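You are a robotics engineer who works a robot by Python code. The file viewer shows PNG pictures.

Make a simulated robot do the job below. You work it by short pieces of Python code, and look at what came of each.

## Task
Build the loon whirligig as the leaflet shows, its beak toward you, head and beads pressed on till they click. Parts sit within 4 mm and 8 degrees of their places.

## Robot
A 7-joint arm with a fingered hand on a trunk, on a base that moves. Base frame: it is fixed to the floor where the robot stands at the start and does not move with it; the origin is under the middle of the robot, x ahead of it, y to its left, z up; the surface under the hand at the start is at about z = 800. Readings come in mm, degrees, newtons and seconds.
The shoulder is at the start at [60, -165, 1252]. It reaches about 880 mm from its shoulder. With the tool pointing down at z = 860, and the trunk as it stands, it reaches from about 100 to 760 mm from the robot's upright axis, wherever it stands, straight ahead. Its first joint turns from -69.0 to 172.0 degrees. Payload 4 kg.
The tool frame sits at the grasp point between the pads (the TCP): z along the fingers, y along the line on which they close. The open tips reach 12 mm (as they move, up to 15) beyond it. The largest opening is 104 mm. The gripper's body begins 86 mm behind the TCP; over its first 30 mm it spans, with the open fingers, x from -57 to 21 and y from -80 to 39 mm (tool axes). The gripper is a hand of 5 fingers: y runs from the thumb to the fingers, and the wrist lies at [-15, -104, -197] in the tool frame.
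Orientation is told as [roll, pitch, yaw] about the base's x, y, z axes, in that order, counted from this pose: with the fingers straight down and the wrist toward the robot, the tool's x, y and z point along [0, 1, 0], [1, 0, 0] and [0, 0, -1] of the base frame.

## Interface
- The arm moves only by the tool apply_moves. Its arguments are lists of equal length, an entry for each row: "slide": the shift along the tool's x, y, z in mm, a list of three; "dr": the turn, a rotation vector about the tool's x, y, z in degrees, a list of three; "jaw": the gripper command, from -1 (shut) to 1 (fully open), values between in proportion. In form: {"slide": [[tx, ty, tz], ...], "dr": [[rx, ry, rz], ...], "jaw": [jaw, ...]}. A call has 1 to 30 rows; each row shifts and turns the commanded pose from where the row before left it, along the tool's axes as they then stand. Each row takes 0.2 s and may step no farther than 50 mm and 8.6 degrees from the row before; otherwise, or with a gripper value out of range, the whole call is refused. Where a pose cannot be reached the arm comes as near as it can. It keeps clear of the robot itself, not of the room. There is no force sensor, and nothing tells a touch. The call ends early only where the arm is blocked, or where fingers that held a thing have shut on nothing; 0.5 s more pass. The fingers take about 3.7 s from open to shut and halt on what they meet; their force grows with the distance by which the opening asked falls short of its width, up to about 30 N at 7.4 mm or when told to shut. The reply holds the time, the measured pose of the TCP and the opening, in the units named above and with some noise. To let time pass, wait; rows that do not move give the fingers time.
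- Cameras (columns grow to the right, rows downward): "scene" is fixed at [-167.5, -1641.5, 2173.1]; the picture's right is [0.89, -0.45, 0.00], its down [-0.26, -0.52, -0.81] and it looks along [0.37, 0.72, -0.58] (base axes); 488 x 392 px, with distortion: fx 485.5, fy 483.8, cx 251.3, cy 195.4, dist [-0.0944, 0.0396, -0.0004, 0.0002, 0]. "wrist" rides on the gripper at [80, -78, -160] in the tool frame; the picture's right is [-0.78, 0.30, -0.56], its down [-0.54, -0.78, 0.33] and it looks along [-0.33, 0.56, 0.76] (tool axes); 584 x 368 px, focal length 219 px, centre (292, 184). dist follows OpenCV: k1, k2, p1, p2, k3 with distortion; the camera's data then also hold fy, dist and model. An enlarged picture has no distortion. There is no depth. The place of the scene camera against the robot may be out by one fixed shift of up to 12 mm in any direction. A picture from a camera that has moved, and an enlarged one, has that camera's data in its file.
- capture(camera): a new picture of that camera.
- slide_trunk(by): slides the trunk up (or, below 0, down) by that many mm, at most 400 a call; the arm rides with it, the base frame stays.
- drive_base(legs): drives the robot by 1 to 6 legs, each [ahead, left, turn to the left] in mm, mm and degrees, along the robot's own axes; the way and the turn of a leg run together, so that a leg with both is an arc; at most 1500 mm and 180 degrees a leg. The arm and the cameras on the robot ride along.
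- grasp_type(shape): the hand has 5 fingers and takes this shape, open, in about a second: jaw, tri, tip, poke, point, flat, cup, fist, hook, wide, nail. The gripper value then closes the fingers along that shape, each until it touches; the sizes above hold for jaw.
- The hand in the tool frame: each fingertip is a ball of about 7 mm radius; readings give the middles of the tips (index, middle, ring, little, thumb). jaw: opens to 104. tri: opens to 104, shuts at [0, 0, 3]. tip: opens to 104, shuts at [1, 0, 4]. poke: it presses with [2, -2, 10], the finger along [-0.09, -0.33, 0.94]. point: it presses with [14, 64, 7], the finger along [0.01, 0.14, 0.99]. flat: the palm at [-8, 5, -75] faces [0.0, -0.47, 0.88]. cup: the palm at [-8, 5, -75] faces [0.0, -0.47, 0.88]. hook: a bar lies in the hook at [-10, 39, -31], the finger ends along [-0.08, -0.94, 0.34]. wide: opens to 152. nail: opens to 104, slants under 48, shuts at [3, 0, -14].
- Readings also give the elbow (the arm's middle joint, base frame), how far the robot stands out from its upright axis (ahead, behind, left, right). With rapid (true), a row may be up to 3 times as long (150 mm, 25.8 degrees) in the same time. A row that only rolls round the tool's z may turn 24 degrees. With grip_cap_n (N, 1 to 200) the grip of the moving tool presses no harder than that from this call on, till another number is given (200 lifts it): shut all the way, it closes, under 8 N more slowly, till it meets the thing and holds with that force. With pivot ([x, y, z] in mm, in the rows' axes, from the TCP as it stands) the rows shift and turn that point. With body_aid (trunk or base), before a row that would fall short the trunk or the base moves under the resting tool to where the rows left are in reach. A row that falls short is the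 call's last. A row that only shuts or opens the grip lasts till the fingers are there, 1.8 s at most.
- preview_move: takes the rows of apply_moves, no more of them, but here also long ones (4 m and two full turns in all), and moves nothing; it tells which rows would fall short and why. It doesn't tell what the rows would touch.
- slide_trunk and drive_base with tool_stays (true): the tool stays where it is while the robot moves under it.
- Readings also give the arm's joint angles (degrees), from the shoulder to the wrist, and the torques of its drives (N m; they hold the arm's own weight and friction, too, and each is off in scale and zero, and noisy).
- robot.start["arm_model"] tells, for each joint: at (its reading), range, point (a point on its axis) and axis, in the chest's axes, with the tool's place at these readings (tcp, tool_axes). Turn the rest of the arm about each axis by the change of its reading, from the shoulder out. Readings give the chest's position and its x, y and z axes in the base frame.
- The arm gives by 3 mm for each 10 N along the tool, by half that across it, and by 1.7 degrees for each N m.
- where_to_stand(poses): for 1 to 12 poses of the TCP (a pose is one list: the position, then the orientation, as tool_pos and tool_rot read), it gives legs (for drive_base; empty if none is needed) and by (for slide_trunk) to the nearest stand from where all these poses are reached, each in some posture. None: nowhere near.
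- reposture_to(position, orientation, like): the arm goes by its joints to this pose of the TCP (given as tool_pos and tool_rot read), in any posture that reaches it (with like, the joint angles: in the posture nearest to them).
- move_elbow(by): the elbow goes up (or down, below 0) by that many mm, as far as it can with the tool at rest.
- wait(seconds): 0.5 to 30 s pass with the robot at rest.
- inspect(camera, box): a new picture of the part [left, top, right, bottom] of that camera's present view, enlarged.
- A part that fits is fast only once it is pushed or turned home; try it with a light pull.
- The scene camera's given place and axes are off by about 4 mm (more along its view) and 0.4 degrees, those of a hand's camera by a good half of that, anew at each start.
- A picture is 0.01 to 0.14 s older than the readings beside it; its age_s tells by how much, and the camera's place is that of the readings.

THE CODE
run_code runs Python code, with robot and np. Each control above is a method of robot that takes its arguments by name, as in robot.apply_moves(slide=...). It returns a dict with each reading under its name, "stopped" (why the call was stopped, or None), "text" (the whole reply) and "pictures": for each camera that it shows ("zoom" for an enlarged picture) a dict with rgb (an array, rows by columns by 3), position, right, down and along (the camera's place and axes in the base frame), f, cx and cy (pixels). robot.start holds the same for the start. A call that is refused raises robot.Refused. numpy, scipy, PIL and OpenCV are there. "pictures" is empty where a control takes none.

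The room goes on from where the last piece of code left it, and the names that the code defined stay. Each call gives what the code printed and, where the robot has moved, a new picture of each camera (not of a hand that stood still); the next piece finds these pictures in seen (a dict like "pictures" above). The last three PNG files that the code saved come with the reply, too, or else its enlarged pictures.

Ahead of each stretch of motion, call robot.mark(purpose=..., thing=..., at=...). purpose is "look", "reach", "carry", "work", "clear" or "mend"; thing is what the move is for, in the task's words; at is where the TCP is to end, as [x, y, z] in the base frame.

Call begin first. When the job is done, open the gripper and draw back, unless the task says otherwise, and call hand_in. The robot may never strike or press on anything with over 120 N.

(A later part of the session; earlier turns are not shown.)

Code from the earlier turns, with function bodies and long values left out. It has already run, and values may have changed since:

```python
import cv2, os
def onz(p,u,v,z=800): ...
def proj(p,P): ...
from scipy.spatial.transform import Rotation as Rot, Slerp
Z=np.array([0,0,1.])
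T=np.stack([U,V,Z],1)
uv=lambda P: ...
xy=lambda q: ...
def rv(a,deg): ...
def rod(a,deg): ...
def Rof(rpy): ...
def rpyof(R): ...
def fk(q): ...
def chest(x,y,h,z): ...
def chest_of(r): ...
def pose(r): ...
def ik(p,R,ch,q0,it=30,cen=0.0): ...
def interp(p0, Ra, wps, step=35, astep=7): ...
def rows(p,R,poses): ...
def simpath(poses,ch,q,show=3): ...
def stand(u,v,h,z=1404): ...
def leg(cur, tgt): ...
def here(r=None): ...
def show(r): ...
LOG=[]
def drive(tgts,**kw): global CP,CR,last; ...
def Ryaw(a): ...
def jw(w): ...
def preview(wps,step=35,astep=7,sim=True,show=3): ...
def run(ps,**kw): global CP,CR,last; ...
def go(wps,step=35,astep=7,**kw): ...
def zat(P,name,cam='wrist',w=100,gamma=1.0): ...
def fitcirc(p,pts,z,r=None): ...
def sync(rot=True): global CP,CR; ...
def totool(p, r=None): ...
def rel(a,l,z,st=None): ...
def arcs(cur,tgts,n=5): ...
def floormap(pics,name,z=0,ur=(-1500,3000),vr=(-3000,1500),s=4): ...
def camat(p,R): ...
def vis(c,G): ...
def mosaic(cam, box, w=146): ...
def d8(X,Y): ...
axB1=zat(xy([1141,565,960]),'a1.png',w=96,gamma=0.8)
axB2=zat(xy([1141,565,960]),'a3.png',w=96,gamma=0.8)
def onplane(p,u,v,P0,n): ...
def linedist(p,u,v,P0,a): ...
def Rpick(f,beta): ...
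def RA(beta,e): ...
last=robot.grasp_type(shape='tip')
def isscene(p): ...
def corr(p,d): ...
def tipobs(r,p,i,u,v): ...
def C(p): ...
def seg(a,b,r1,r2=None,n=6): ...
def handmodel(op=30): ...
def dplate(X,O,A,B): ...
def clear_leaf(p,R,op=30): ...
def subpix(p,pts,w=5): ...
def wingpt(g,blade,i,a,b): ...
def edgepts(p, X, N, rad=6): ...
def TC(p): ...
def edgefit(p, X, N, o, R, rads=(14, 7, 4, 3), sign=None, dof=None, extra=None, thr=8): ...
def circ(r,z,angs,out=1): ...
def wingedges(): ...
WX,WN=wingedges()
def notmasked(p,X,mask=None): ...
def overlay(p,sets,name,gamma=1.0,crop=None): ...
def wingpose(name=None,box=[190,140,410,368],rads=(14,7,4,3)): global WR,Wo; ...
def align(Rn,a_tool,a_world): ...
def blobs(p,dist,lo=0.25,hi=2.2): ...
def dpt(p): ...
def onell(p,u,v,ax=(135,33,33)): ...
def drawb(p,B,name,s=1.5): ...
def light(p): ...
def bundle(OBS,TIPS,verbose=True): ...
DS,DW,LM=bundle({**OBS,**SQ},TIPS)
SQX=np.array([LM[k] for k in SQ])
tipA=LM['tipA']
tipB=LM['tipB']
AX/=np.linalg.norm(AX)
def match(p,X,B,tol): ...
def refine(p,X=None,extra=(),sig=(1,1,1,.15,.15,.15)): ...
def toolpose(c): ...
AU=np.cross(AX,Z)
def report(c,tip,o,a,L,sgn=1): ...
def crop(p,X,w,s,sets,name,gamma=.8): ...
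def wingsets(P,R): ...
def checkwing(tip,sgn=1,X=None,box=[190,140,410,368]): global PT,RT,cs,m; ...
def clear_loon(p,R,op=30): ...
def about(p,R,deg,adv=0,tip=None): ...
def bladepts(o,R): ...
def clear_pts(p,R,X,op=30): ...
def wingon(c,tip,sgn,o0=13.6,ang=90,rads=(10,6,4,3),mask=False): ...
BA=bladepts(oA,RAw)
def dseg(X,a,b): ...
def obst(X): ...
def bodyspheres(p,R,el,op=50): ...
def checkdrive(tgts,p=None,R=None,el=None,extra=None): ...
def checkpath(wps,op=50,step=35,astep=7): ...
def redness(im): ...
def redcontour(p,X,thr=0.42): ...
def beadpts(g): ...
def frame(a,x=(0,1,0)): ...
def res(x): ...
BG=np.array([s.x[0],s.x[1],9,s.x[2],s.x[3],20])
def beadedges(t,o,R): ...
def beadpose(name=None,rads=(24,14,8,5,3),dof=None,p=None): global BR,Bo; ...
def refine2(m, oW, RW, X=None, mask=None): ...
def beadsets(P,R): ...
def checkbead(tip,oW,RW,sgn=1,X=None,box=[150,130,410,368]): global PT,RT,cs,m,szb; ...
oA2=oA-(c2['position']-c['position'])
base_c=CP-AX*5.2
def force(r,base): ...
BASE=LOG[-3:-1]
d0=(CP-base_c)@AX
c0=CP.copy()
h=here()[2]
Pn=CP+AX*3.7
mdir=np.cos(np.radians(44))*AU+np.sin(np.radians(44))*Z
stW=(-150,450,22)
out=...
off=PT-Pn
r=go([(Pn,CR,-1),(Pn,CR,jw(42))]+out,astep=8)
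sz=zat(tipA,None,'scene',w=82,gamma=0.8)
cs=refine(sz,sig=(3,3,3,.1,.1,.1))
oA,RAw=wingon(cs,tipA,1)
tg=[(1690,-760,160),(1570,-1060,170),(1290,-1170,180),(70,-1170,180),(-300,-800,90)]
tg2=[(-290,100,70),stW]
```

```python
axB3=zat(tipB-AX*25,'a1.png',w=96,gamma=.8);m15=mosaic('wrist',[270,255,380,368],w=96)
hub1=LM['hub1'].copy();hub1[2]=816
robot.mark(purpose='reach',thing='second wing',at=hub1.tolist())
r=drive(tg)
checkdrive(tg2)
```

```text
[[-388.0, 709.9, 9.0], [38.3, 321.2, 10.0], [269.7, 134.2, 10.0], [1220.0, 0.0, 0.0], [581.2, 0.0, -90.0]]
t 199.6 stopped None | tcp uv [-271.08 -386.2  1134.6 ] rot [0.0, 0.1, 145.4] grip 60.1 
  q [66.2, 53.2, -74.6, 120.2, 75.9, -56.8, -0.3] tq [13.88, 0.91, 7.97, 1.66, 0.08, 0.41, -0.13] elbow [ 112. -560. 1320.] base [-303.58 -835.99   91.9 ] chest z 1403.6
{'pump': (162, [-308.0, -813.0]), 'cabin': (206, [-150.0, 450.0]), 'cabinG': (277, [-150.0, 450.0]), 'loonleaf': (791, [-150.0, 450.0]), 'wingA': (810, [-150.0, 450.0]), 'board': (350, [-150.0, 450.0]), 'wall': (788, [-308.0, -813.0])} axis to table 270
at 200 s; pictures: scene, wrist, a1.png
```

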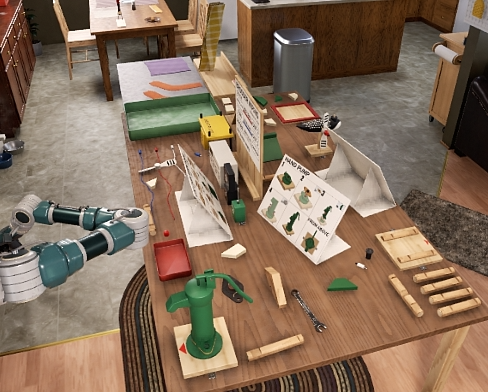

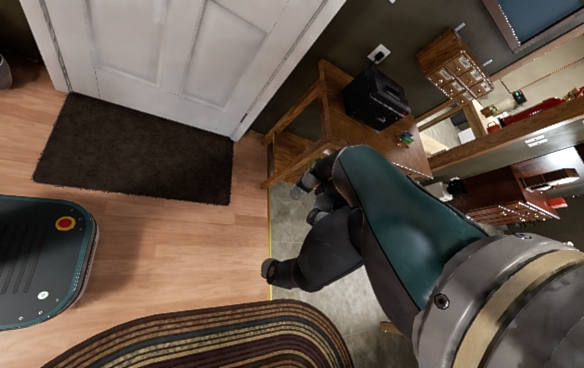

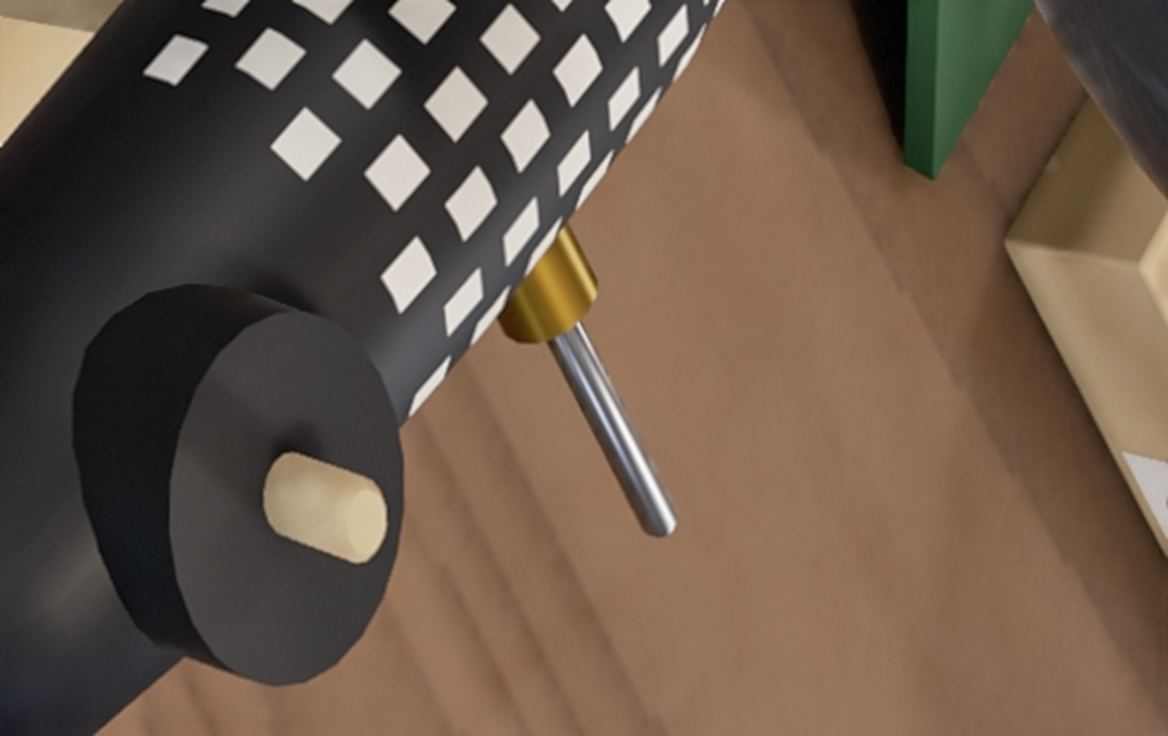

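```python
tg2=[(-270,80,68),(-150,440,24)]
r=drive(tg2)
last=robot.grasp_type(shape='tri');LOG.append(last);sync()
w16=zat(hub1,'a1.png',w=150)
Rg=Ryaw(104)
wps=[(hub1+[0,0,48],Rg,jw(56))]
checkpath(wps+[(hub1,Rg,0)]);preview(wps+[(hub1,Rg,0)],show=4)
```

```text
[[914.4, 127.7, -23.9], [350.9, 167.9, -44.0]]
t 208.5 stopped None | tcp uv [ 275.    592.16 1138.  ] rot [-0.2, 0.1, 77.5] grip 60.1 
  q [65.7, 54.0, -74.4, 117.9, 78.3, -55.7, -3.9] tq [14.49, 1.33, 7.85, 1.8, 0.12, 0.33, -0.1] elbow [ 263.  166. 1320.] base [-148.81  456.9    23.7 ] chest z 1403.8
{'cabin': (50, [262.0, 562.0, 816.0]), 'cabinG': (141, [262.0, 562.0, 816.0])}
0 tcp [ 274.  588. 1104.] q [ 62.  56. -76. 121.  75. -53.  -4.] err 0.0 elbow [ 255.  166. 1311.] wrist [ 290.  484. 1301.]
4 tcp [267. 573. 967.] q [ 51.  53. -83. 108.  74. -39. -25.] err 0.0 elbow [ 240.  173. 1264.] wrist [ 297.  472. 1164.]
8 tcp [262. 562. 840.] q [ 42.  44. -87.  88.  87. -30. -52.] err 0.0 elbow [ 225.  206. 1211.] wrist [ 302.  464. 1037.]
9 tcp [262. 562. 816.] q [ 40.  42. -87.  83.  90. -29. -57.] err 0.0 elbow [ 220.  216. 1198.] wrist [ 302.  464. 1013.]
10 every row is in reach
fingertips at the last pose, as now bent (base frame): [[359.0, 557.0, 811.0], [378.0, 555.0, 810.0], [396.0, 494.0, 870.0], [408.0, 493.0, 876.0], [374.0, 441.0, 812.0]]
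at 209 s; pictures: scene, wrist, a1.png
```

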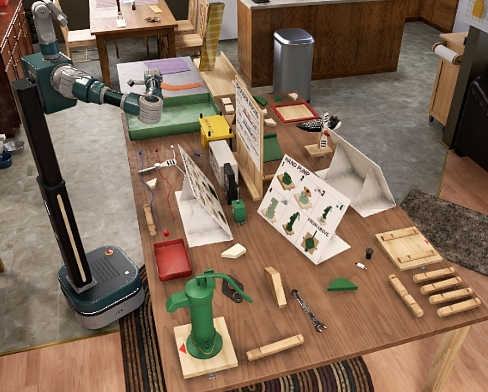

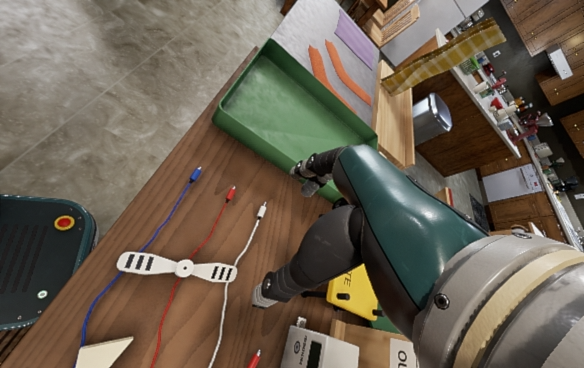

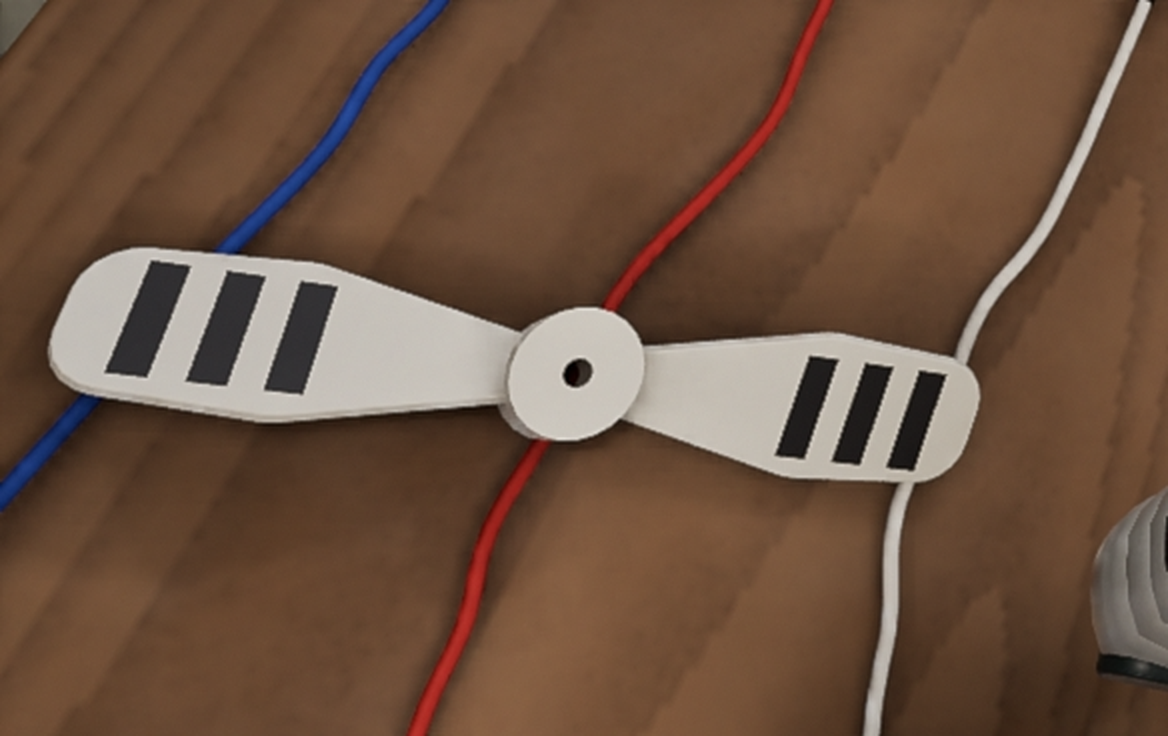

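```python
c=C(w16);o=onz(c,577,373,822);a=onz(c,917,420,813)-onz(c,148,318,813);Rw=rv(Z,np.degrees(np.arctan2(a[1],a[0])))
o,Rw,e,n=edgefit(c,WX,WN,o,Rw,sign=np.ones(len(WX)));print(uv(o),Rot.from_matrix(T.T@Rw).as_euler('xyz',degrees=True),e,n)
yaw=Rot.from_matrix(T.T@Rw).as_euler('xyz',degrees=True)[2]
Rg=Ryaw(yaw+90);hub1=onz(c,577,373,822);hub1[2]=816
robot.mark(purpose='reach',thing='second wing',at=hub1.tolist())
r=go([(hub1+[0,0,48],Rg,jw(56))]*2)
P,R=pose(last);S=bodyspheres(P-[0,0,48],R,np.array(last['elbow'])-[0,-15,30]);print({k:round((v-S[:,3]).min()) for k,v in obst(S[:,:3]).items()})
w17=zat(hub1,'a1.png',w=200)
print(uv(hub1),r['fingertips'])
```

```text
[261.85 560.86 823.41] [-0.57 -0.24 13.9 ] 0.46770210126783407 150
t 212.3 stopped None | tcp uv [265.03 560.91 861.1 ] rot [-0.2, 0.0, 92.7] grip 56.6 
  q [43.0, 43.5, -84.5, 86.0, 89.8, -33.4, -54.2] tq [13.03, 2.75, 6.64, 3.61, 0.31, 0.15, -0.04] elbow [ 222.  199. 1214.] base [-148.75  457.11   23.7 ] chest z 1403.4
  meas-cmd uv [ 3.06 -0.12 -2.9 ] rot(uv) [ 0.05 -0.19  0.1 ]
{'pump': 714, 'cabin': 47, 'cabinG': 135, 'loonleaf': 735, 'wingA': 760, 'board': 338, 'wall': 1260}
[261.97 561.02 816.  ] [[9.4, 35.0, 4.5], [-8.0, 35.2, 3.7], [-25.5, -7.1, -55.5], [-36.5, -8.9, -62.5], [-0.3, -36.2, 3.4]]
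at 212 s; pictures: scene, wrist, a1.png
```

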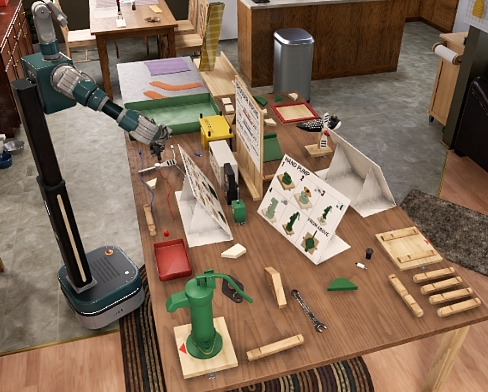

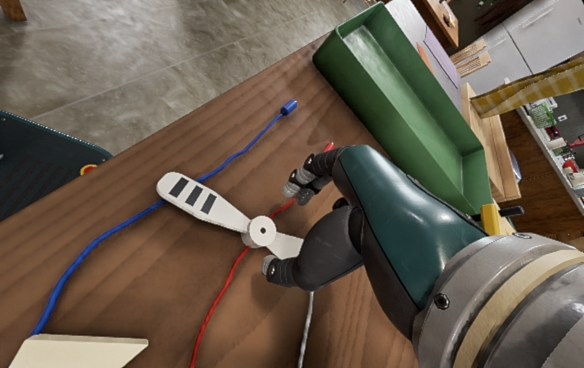

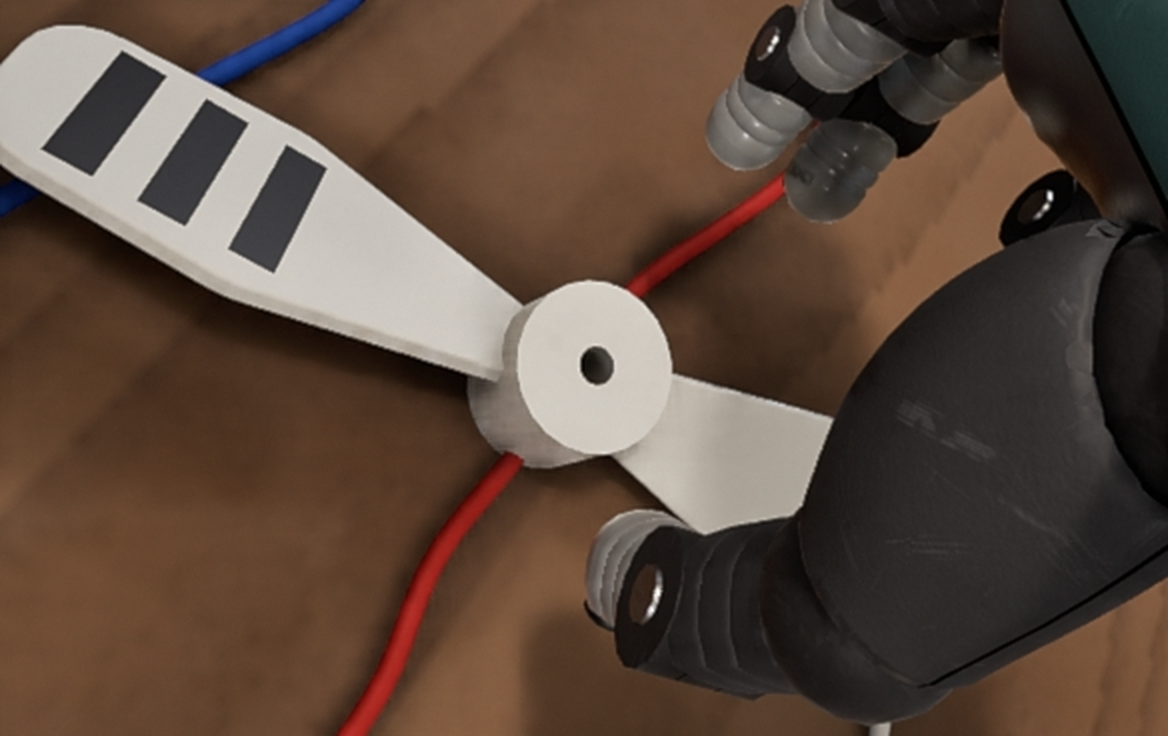

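```python
H=onz(C(w17),597,365,822);print(uv(H));H=(H+hub1)/2;H[2]=817
pg=H-Rg@np.array([0.5,0.3,0])
sync(rot=False)
r=go([(pg+[0,0,9],Rg,jw(50),18),(pg,Rg,jw(44),4.5),(pg,Rg,jw(42)),(pg,Rg,-1)],grip_cap_n=20)
print(r['fingertips'])
P,R=pose(last)
Wo=R.T@(H+[0,0,5]-P);WR=R.T@rv(Z,yaw-11.3)
x,n=circ(14.9,0,range(0,360,8));WX2=np.r_[WX,x];WN2=np.r_[WN,n];WS2=np.r_[np.ones(len(WX)),np.zeros(len(x))]
HM4=np.array([(290,200),(300,170),(345,146),(370,147),(410,180),(488,235),(584,248),(584,368),(412,368),(412,340),(380,308),(362,264),(312,285),(268,260),(268,240),(300,238),(310,222),(330,205)],np.float32)
def wingpose(name=None,box=[130,130,410,330],rads=(14,7,4,3)):
    global Wo,WR
    m=mosaic('wrist',box,w=110);t=TC(m);ok=notmasked(t,Wo+WX2@WR.T,HM4)
    o,R,e,n=edgefit(t,WX2[ok],WN2[ok],Wo,WR,sign=WS2[ok],rads=rads[:2],dof=np.r_[np.eye(6)[:3],[[0,0,0,*WR[:,2]]]])
    o,R,e,n=edgefit(t,WX2[ok],WN2[ok],o,R,sign=WS2[ok],rads=rads[1:])
    print('wing in tool',o,'axis',R[:,2]*100,'blade',R[:,0]*100,'change',o-Wo,Rot.from_matrix(R@WR.T).as_rotvec(degrees=True),'med',e,n)
    Wo,WR=o,R
    if name: overlay(t,[(o+WX2[ok]@R.T,(255,0,0)),(o+circ(14.9,-22,range(0,360,10))[0]@R.T,(0,255,0))],name)
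    return m
m=wingpose('a1.png',rads=(20,10,5,3))
```

```text
[262.4  562.28 822.  ]
t 215.4 stopped None | tcp uv [264.15 562.26 818.4 ] rot [-0.2, 0.0, 92.7] grip 18.4 
  q [38.9, 39.1, -83.0, 77.6, 93.4, -31.8, -62.4] tq [13.23, 2.73, 6.08, 3.48, 0.35, 0.12, -0.09] elbow [ 212.  215. 1189.] base [-148.75  457.11   23.7 ] chest z 1403.4
  meas-cmd uv [1.41 0.78 1.4 ] rot(uv) [ 0.05 -0.19  0.1 ]
[[9.2, 16.6, 4.6], [-9.1, 12.4, 2.6], [-25.4, -7.1, -61.2], [-36.0, -8.4, -66.9], [-0.7, -20.5, 3.1]]
wing in tool [ 2.95 -0.49 -5.28] axis [  2.05   2.33 -99.95] blade [-99.45 -10.23  -2.27] change [ 0.9  -0.37 -1.67] [ 1.28 -1.44  5.78] med 0.1914728153608731 124
at 215 s; pictures: scene, wrist, a1.png
```

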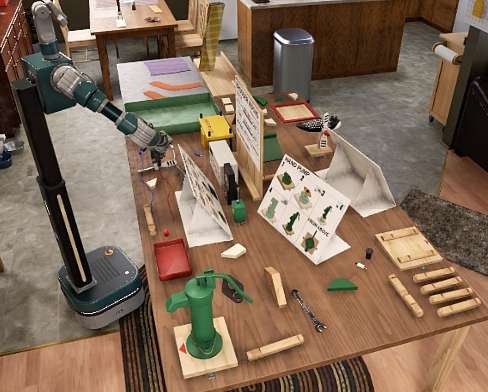

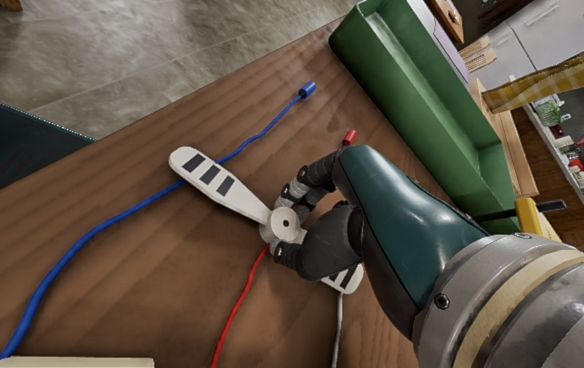

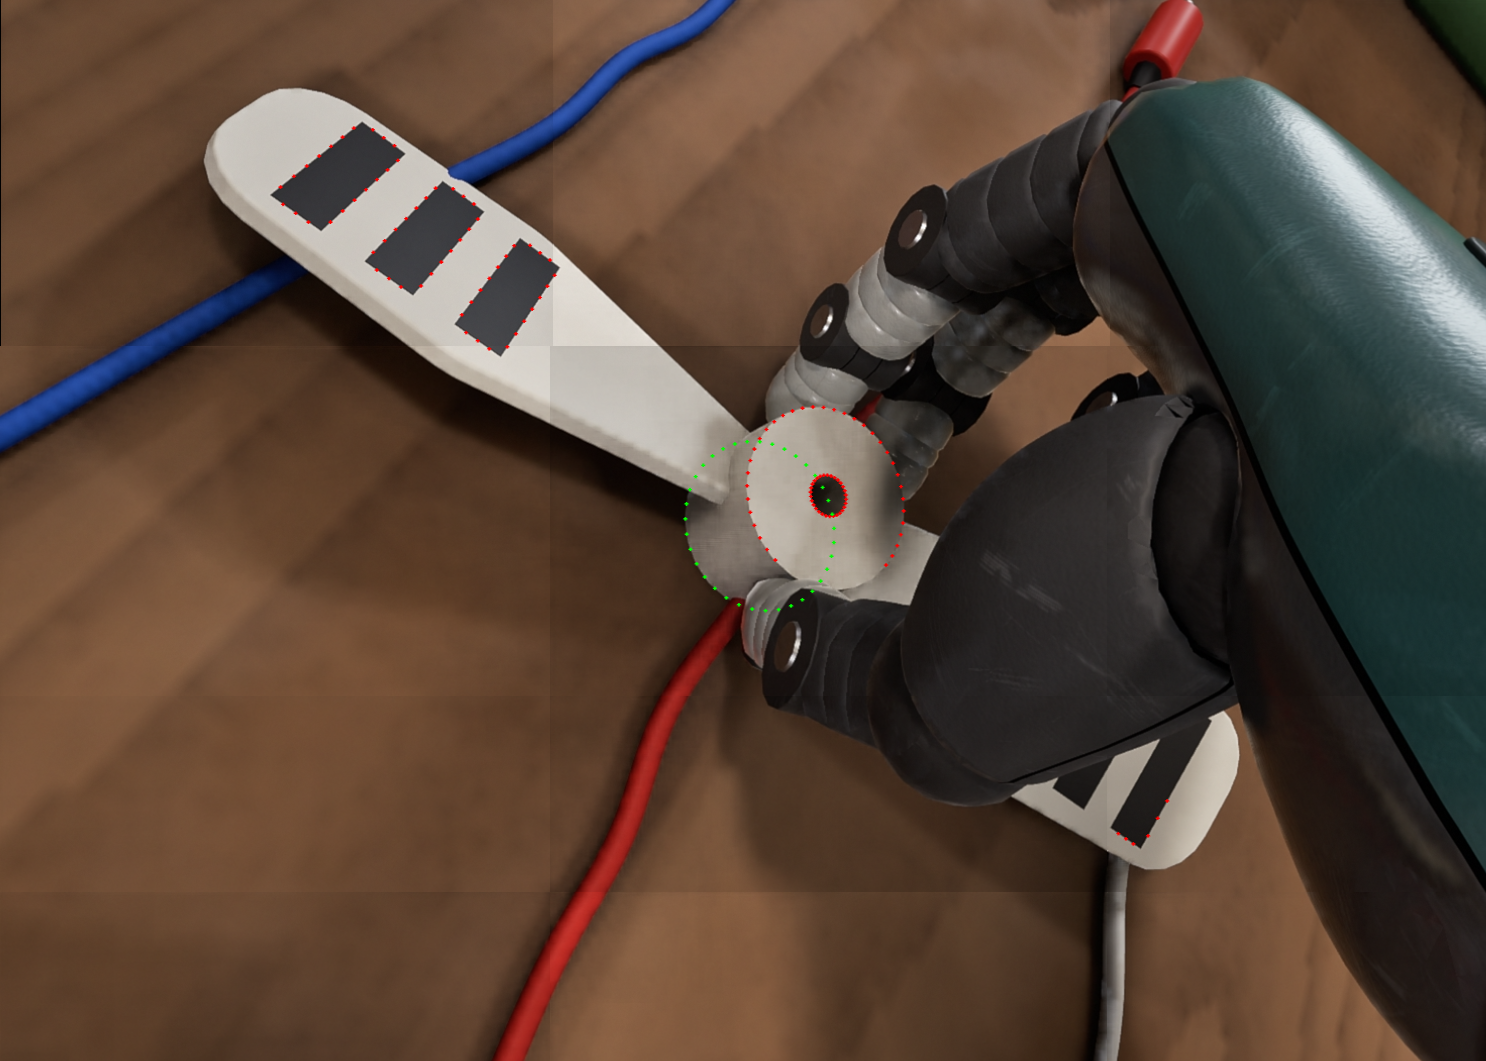

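```python
h=here()[2]
wps=[(CP+[0,0,24],CR,-1,8),(CP+[0,0,120],CR,-1,32),(rel(440,-50,1135),Ryaw(h+60),-1)]
checkpath(wps)
robot.mark(purpose='carry',thing='second wing',at=(tipB-AX*18).tolist())
r=go(wps)
print(r['fingertips'],r['stands out'])
m=wingpose('a1.png')
stB=(1660,680,188)
tg=[(-270,80,68),(-300,-790,90),(70,-1160,180),(1300,-1160,180),(1580,-1050,180),(1710,-760,180)]
tg2=[(1700,200,182),stB]
P,R=pose(last)
checkdrive(tg+tg2,extra=bladepts(P+R@Wo,R@WR))
```

```text
{'cabin': (51, [263.0, 561.0, 825.0]), 'cabinG': (142, [263.0, 561.0, 825.0])}
t 218.3 stopped None | tcp uv [ 274.43  586.85 1134.  ] rot [-0.1, -0.1, 72.6] grip 17.8 
  q [65.4, 55.6, -75.1, 120.2, 73.8, -54.8, 3.4] tq [13.2, 1.46, 8.31, 1.59, 0.03, 0.47, -0.07] elbow [ 253.  158. 1318.] base [-148.75  457.11   23.7 ] chest z 1402.9
  meas-cmd uv [ 0.19 -1.34 -1.  ] rot(uv) [ 0.09 -0.11  0.2 ]
[[9.2, 16.6, 4.6], [-9.1, 12.4, 2.6], [-24.6, -3.8, -65.9], [-37.9, -6.4, -71.8], [-0.7, -20.5, 3.1]] [510.0, 242.0, 242.0, 494.0]
wing in tool [ 2.84 -0.63 -5.2 ] axis [  1.85   2.12 -99.96] blade [-99.39 -10.81  -2.07] change [-0.1  -0.14  0.08] [-0.12  0.1   0.34] med 0.2250123411913998 138
{'pump': (114, [531.0, -1160.0]), 'cabin': (206, [-155.0, 449.0]), 'cabinG': (278, [-155.0, 449.0]), 'loonleaf': (70, [1709.0, -232.0]), 'wingA': (57, [1693.0, 344.0]), 'board': (328, [-155.0, 449.0]), 'wall': (586, [-136.0, -1098.0])} axis to table 275
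at 218 s; pictures: scene, wrist, a1.png
```

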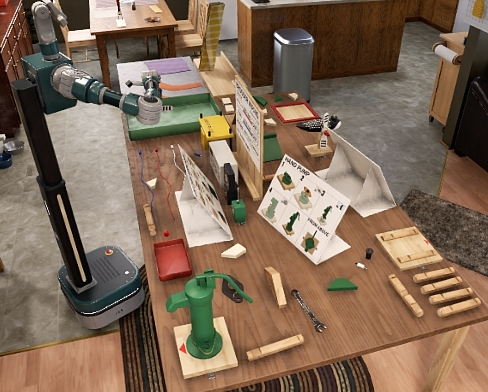

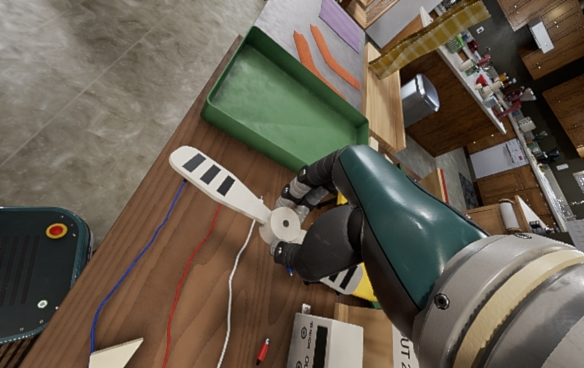

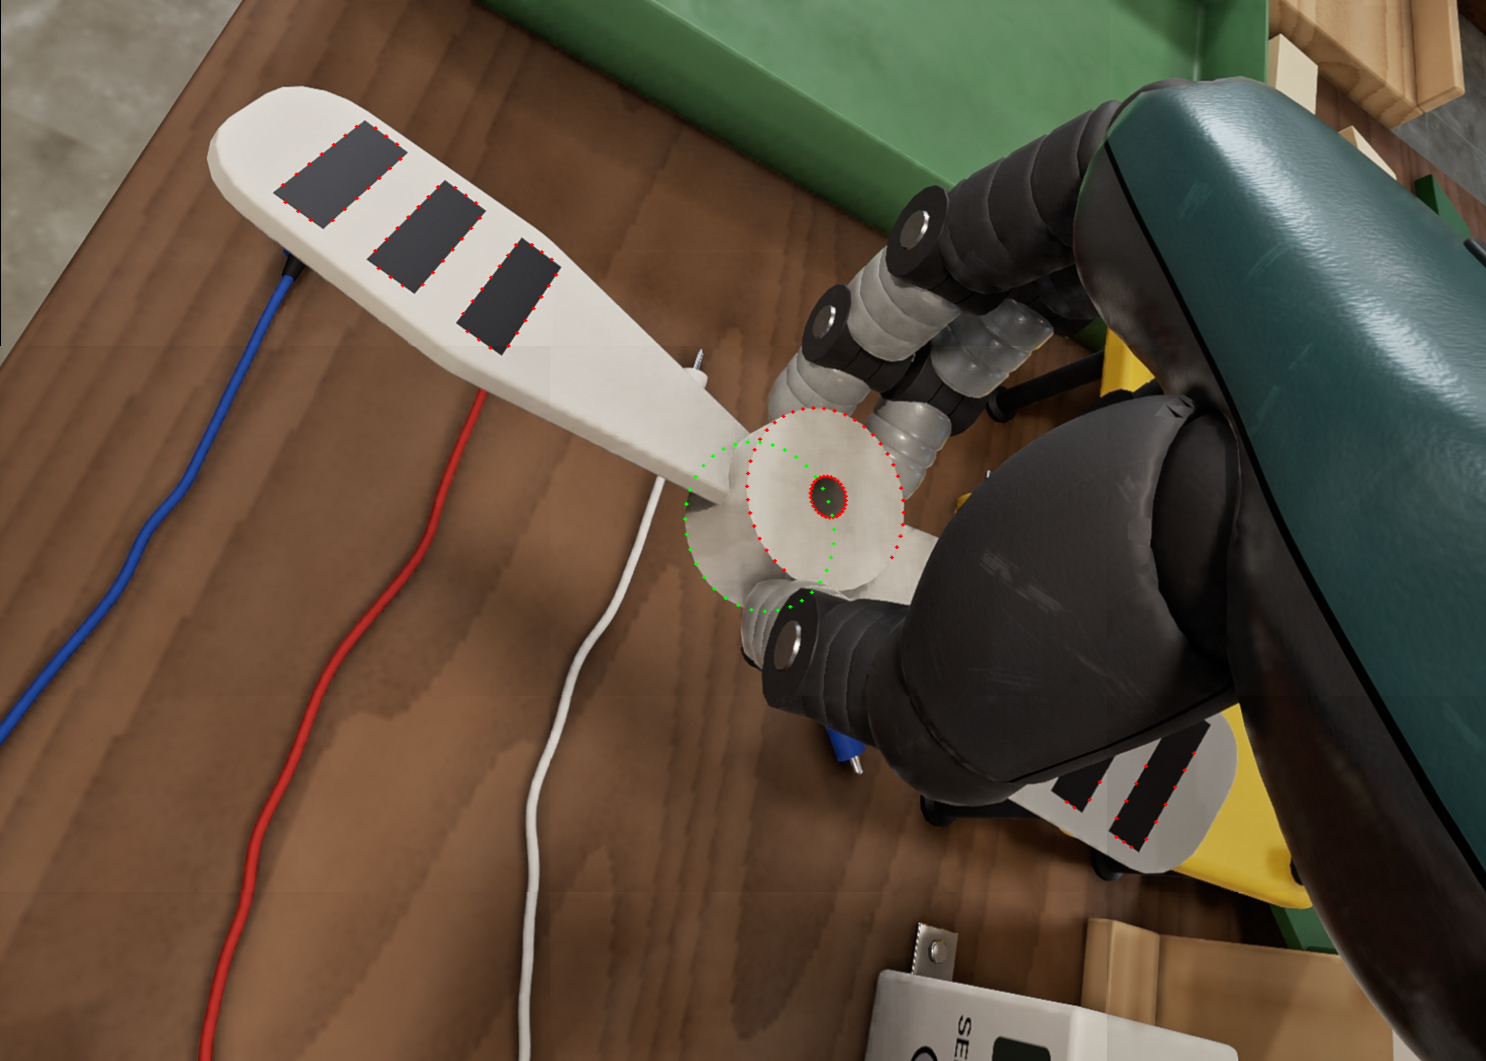

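```python
r=drive(tg)
if not r['stopped']:
    P,R=pose(last);checkdrive(tg2,extra=bladepts(P+R@Wo,R@WR))
    r=drive(tg2)
m=wingpose('a1.png')
```

```text
[[-364.0, -180.1, 44.3], [-865.0, -137.4, 22.0], [-581.2, -0.0, 90.0], [-1230.0, -0.0, 0.0], [-280.0, -110.0, 0.0], [-130.0, -290.0, 0.0]]
t 239.0 stopped None | tcp uv [1268.14 -708.14 1132.7 ] rot [0.1, 0.1, -130.8] grip 18.2 
  q [65.8, 54.5, -75.2, 122.3, 71.3, -56.2, 6.8] tq [12.93, 2.05, 8.2, 2.12, 0.0, 0.43, -0.13] elbow [1457. -326. 1318.] base [1715.59 -755.48  180.4 ] chest z 1401.9
{'pump': (732, [1715.0, -708.0]), 'cabin': (727, [1695.0, 308.0]), 'cabinG': (780, [1701.0, 176.0]), 'loonleaf': (66, [1710.0, -230.0]), 'wingA': (54, [1693.0, 356.0]), 'board': (422, [1666.0, 632.0]), 'wall': (2223, [1660.0, 680.0])} axis to table 325
[[-4.4, -955.6, 1.6], [-2.0, -481.9, 6.0]]
t 249.7 stopped None | tcp uv [1226.98  679.8  1135.3 ] rot [0.5, -0.5, -123.4] grip 17.0 
  q [66.0, 52.6, -75.4, 129.9, 64.3, -60.3, 16.7] tq [13.11, 1.5, 7.07, 2.3, -0.26, 0.39, -0.01] elbow [1352. 1066. 1316.] base [1674.87  679.76  188.  ] chest z 1404.4
wing in tool [ 2.5  -0.67 -5.1 ] axis [ -2.54   3.17 -99.92] blade [-99.44 -10.37   2.2 ] change [-0.34 -0.05  0.1 ] [ 0.6   2.52 -0.25] med 0.23948397728068163 140
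at 250 s; pictures: scene, wrist, a1.png
```

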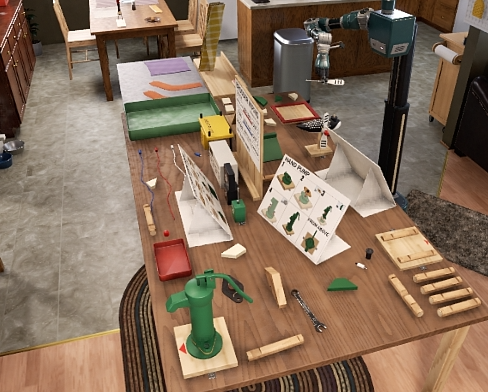

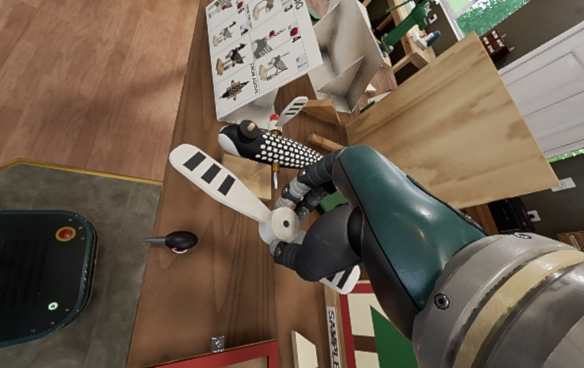

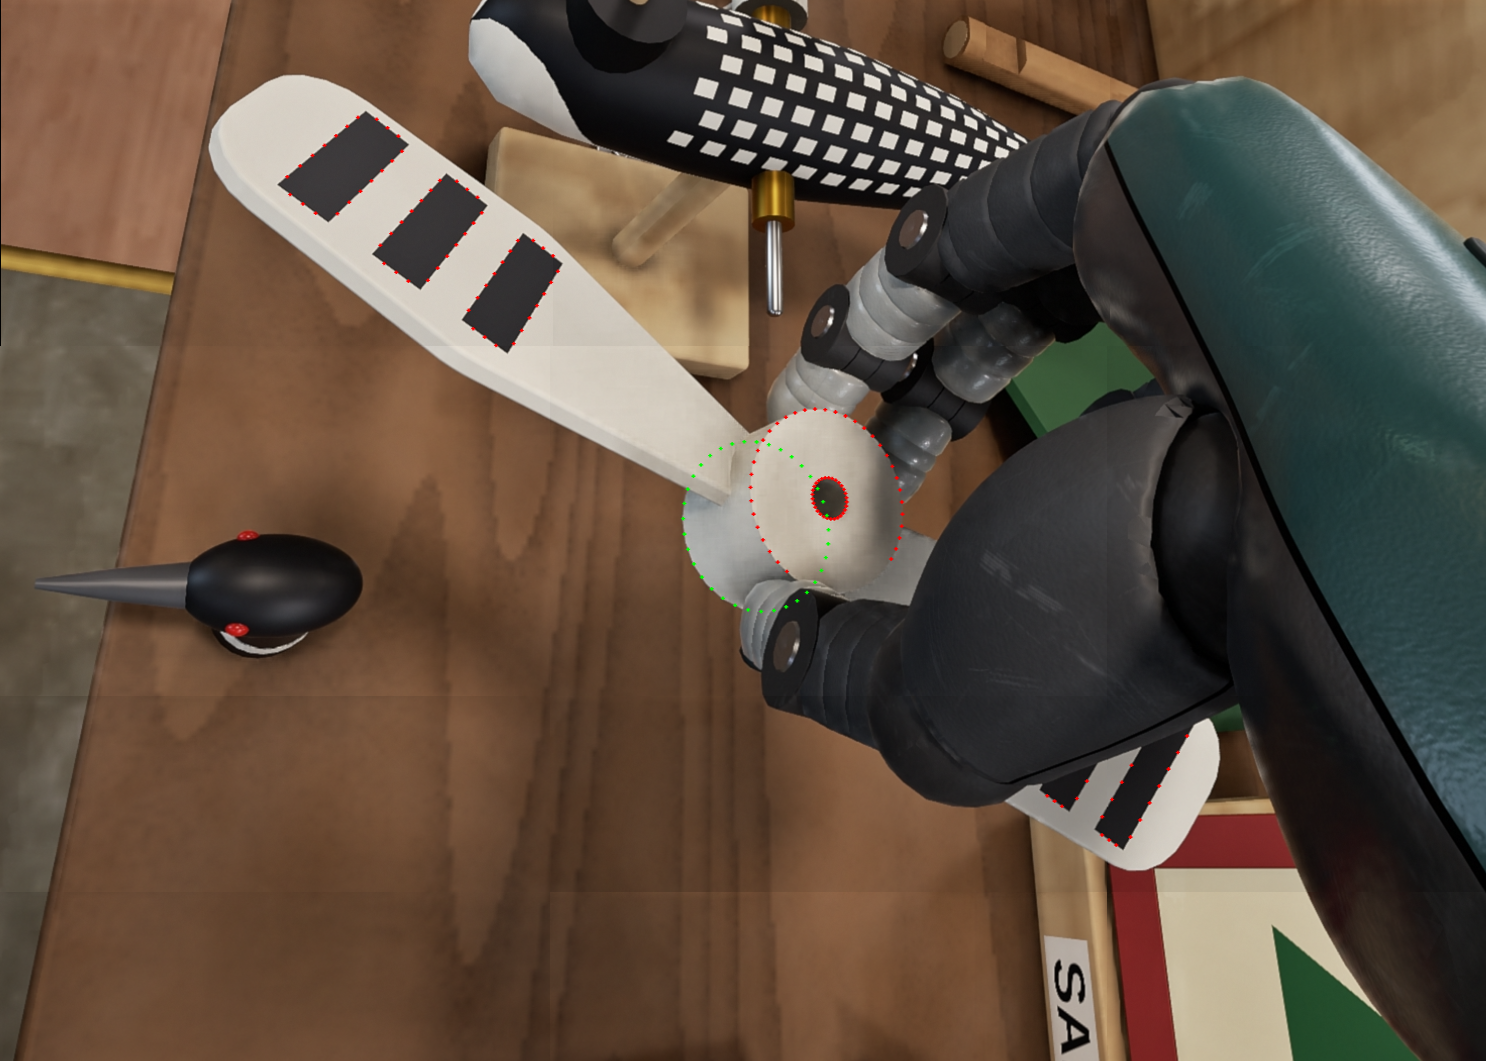

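```python
MID=(tipA+tipB)/2
SQB=SQX-2*np.outer((SQX-MID)@AX,AX);SQALL=np.r_[SQX,SQB]
m18=mosaic('wrist',[200,90,340,200],w=96);axB4=zat(tipB-AX*40,'a1.png',w=110,gamma=.8)
c=refine(m18,SQALL)
def samecam(c,p): q=dict(c);q.update({k:p[k] for k in ('f','cx','cy','rgb')});return q
print(proj(samecam(c,axB4),[tipB,LM['peg']]))
c=refine(m15,SQALL);print(proj(samecam(c,axB3),[tipB,LM['peg']]),'seen (662,527),(368,522)')
for p,o_ in ((axB1,(565,430)),(axB2,(584,432))):
    c=refine(p,SQALL);print(proj(c,tipB),o_)
def RBof(WR):
    xw=-Z;zw=AX;return np.stack([xw,np.cross(zw,xw),zw],1)@WR.T
Rb=RBof(WR);print(T.T@Rb)
pin=tipB-Rb@(Wo-22*WR[:,2]);print(uv(pin))
sync()
mid=Slerp([0,1],Rot.from_matrix([CR,Rb]))(0.85).as_matrix()
wps=[(pin+xy([25,60,70]),mid,-1),(pin+xy([14,14,16]),Rb,-1)]
HEADP=xy([1265.5,656,0])
axl=np.array([tipB-AX*t for t in range(0,60,5)])
for p,R,j in interp(CP,CR,wps+[(pin-AX*35,Rb,-1)])[::2]:
    B=bladepts(p+R@Wo,R@WR);S=handmodel(30);X=p+S[:,:3]@R.T
    print(uv(p).round(),'blade-axle',np.linalg.norm(B[:,None]-axl[None],axis=2).min().round(),'blade vmin',uv(B)[:,1].min().round(),'head',(dseg(X,HEADP+[0,0,800],HEADP+[0,0,860])-27-S[:,3]).min().round(),'zmin',(X[:,2]-S[:,3]).min().round())
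preview(wps+[(pin-AX*35,Rb,-1)],astep=8)
```

```text
refine n 36 d [ 0.59  1.35  1.65 -0.1  -0.15 -0.18] rms px 0.29983509197837105
[[ 572.92  559.55]
 [ 331.99 -122.22]]
 refine n 16 d [-0.33 -0.21 -0.83  0.04 -0.09  0.05] rms px 0.26148358295860613
[[664.43 514.93]
 [368.81 524.41]] seen (662,527),(368,522)
 refine n 8 d [ 2.62 -0.75 -1.   -0.01 -0.33  0.02] rms px 1.3706700190905214
[[560.7  445.61]] (565, 430)
 refine n 7 d [ 2.69 -0.58 -0.48 -0.02 -0.46  0.  ] rms px 1.6029392348869556
[[577.83 447.82]] (584, 432)
[[ 0.1  -0.99 -0.02]
 [-0.02  0.02 -1.  ]
 [ 0.99  0.1  -0.02]]
[1135.72  585.83  958.04]
[1222.  677. 1127.] blade-axle 197.0 blade vmin 614.0 head 233.0 zmin 1115.0
[1212.  672. 1111.] blade-axle 177.0 blade vmin 602.0 head 215.0 zmin 1096.0
[1201.  667. 1094.] blade-axle 158.0 blade vmin 595.0 head 198.0 zmin 1078.0
[1191.  662. 1078.] blade-axle 140.0 blade vmin 592.0 head 182.0 zmin 1061.0
[1181.  656. 1061.] blade-axle 121.0 blade vmin 595.0 head 169.0 zmin 1045.0
[1171.  651. 1045.] blade-axle 103.0 blade vmin 602.0 head 157.0 zmin 1017.0
[1161.  646. 1028.] blade-axle 85.0 blade vmin 612.0 head 148.0 zmin 979.0
[1153.  615.  992.] blade-axle 39.0 blade vmin 595.0 head 102.0 zmin 922.0
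[1143.  575.  966.] blade-axle 3.0 blade vmin 560.0 head 58.0 zmin 887.0
0 tcp [1221.  677. 1126.] q [ 63.  56. -74. 132.  63. -55.  21.] err 0.0 elbow [1311. 1111. 1287.] wrist [1242.  799. 1313.]
3 tcp [1205.  668. 1100.] q [ 52.  61. -72. 125.  68. -33.  22.] err 0.0 elbow [1347. 1131. 1269.] wrist [1223.  837. 1246.]
6 tcp [1188.  660. 1073.] q [ 44.  61. -74. 117.  87. -11.  12.] err 0.0 elbow [1365. 1133. 1250.] wrist [1219.  860. 1169.]
9 tcp [1172.  651. 1046.] q [ 13.  48. -45. 107. 126. -14. -27.] err 0.0 elbow [1437. 1097. 1156.] wrist [1228.  864. 1089.]
12 tcp [1157.  630. 1010.] q [  1.  29. -29.  94. 136. -23. -39.] err 0.0 elbow [1501. 1014. 1085.] wrist [1245.  836. 1008.]
15 tcp [1143.  575.  966.] q [  1.  12. -24.  78. 139. -29. -48.] err 0.0 elbow [1511.  919. 1057.] wrist [1249.  771.  945.]
16 tcp [1136.  551.  958.] q [  3.   8. -25.  74. 138. -30. -51.] err 0.0 elbow [1501.  896. 1055.] wrist [1243.  747.  937.]
17 every row is in reach
fingertips at the last pose, as now bent (base frame): [[1203.0, 310.0, 966.0], [1203.0, 310.0, 948.0], [1234.0, 376.0, 933.0], [1236.0, 381.0, 921.0], [1237.0, 304.0, 953.0]]
at 250 s; pictures: scene, wrist, a1.png
```

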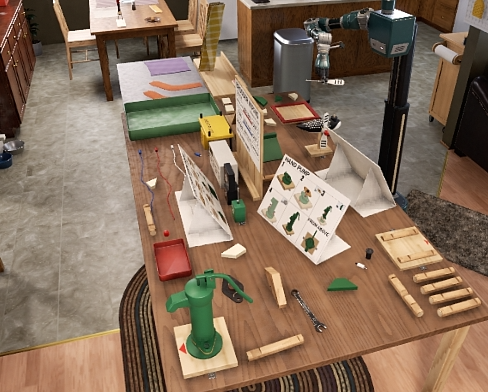

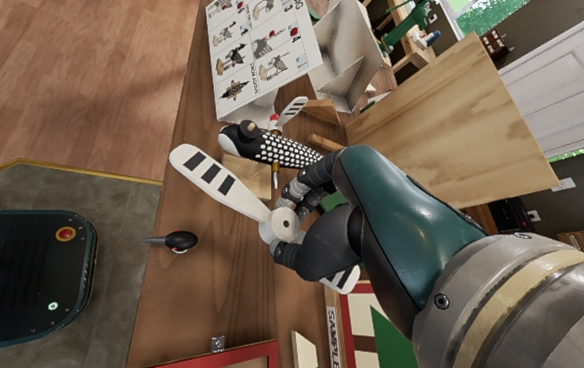

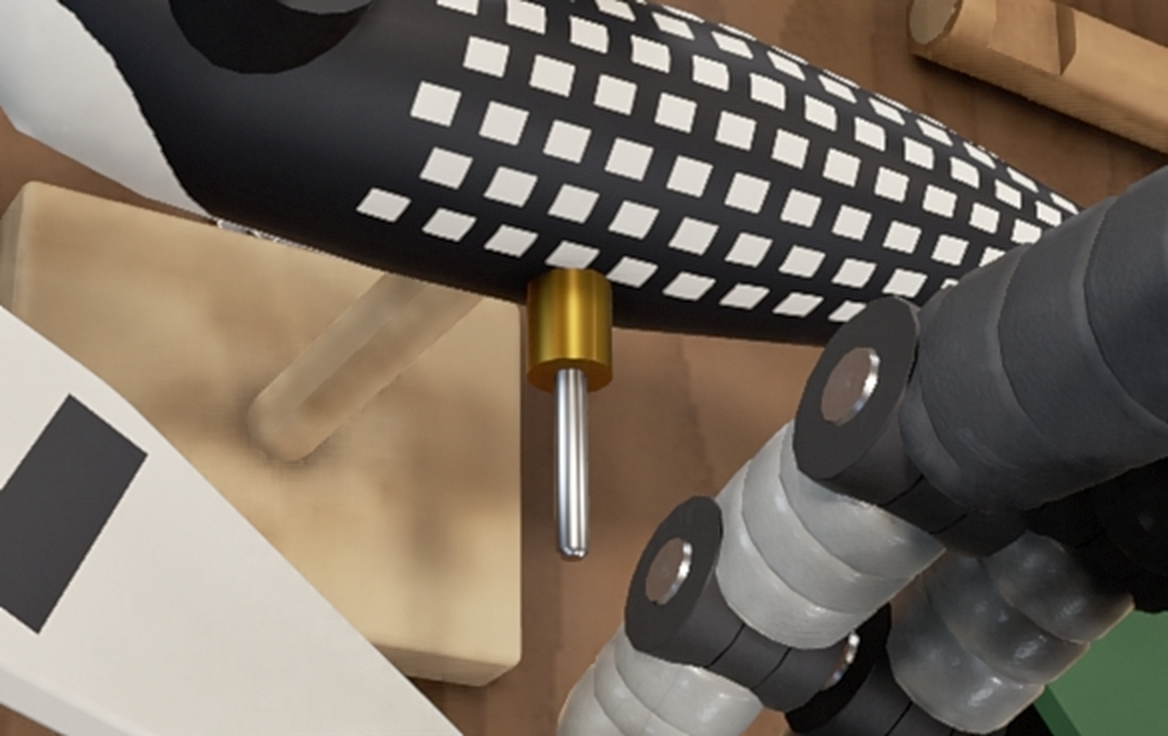

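```python
wps=[(pin+xy([20,60,50]),mid,-1),(pin+AX*33,Rb,-1),(pin+AX*33,Rb,-1)]
robot.mark(purpose='carry',thing='second wing',at=(pin-AX*35).tolist())
r=go(wps,step=22,astep=7)
print(r['fingertips'])
m=wingpose('a1.png',box=[130,130,410,368])
axB5=zat(tipB-AX*15,'a2.png',w=96,gamma=.8);m19=m
```

```text
t 253.5 stopped None | tcp uv [1130.91  615.02  956.2 ] rot [88.3, -5.9, 167.7] grip 16.3 
  q [6.1, 12.3, -22.1, 68.6, 139.2, -34.6, -47.3] tq [10.18, -0.49, 1.34, 7.5, 0.39, -0.64, -0.11] elbow [1529.  895. 1071.] base [1675.11  679.61  188.  ] chest z 1405.1
  meas-cmd uv [-4.34 -3.8  -1.84] rot(uv) [ 0.43 -0.06 -0.02]
[[9.6, 14.3, 4.4], [-8.8, 12.3, 3.7], [-24.6, -3.8, -65.9], [-37.9, -6.4, -71.8], [-1.0, -20.4, 3.1]]
wing in tool [ 2.64 -0.83 -5.1 ] axis [ -1.12   2.72 -99.96] blade [-99.68  -7.92   0.91] change [ 0.14 -0.16 -0.  ] [-0.28 -0.77 -1.41] med 0.21885573252248222 138
at 254 s; pictures: scene, wrist, a1.png, a2.png
```

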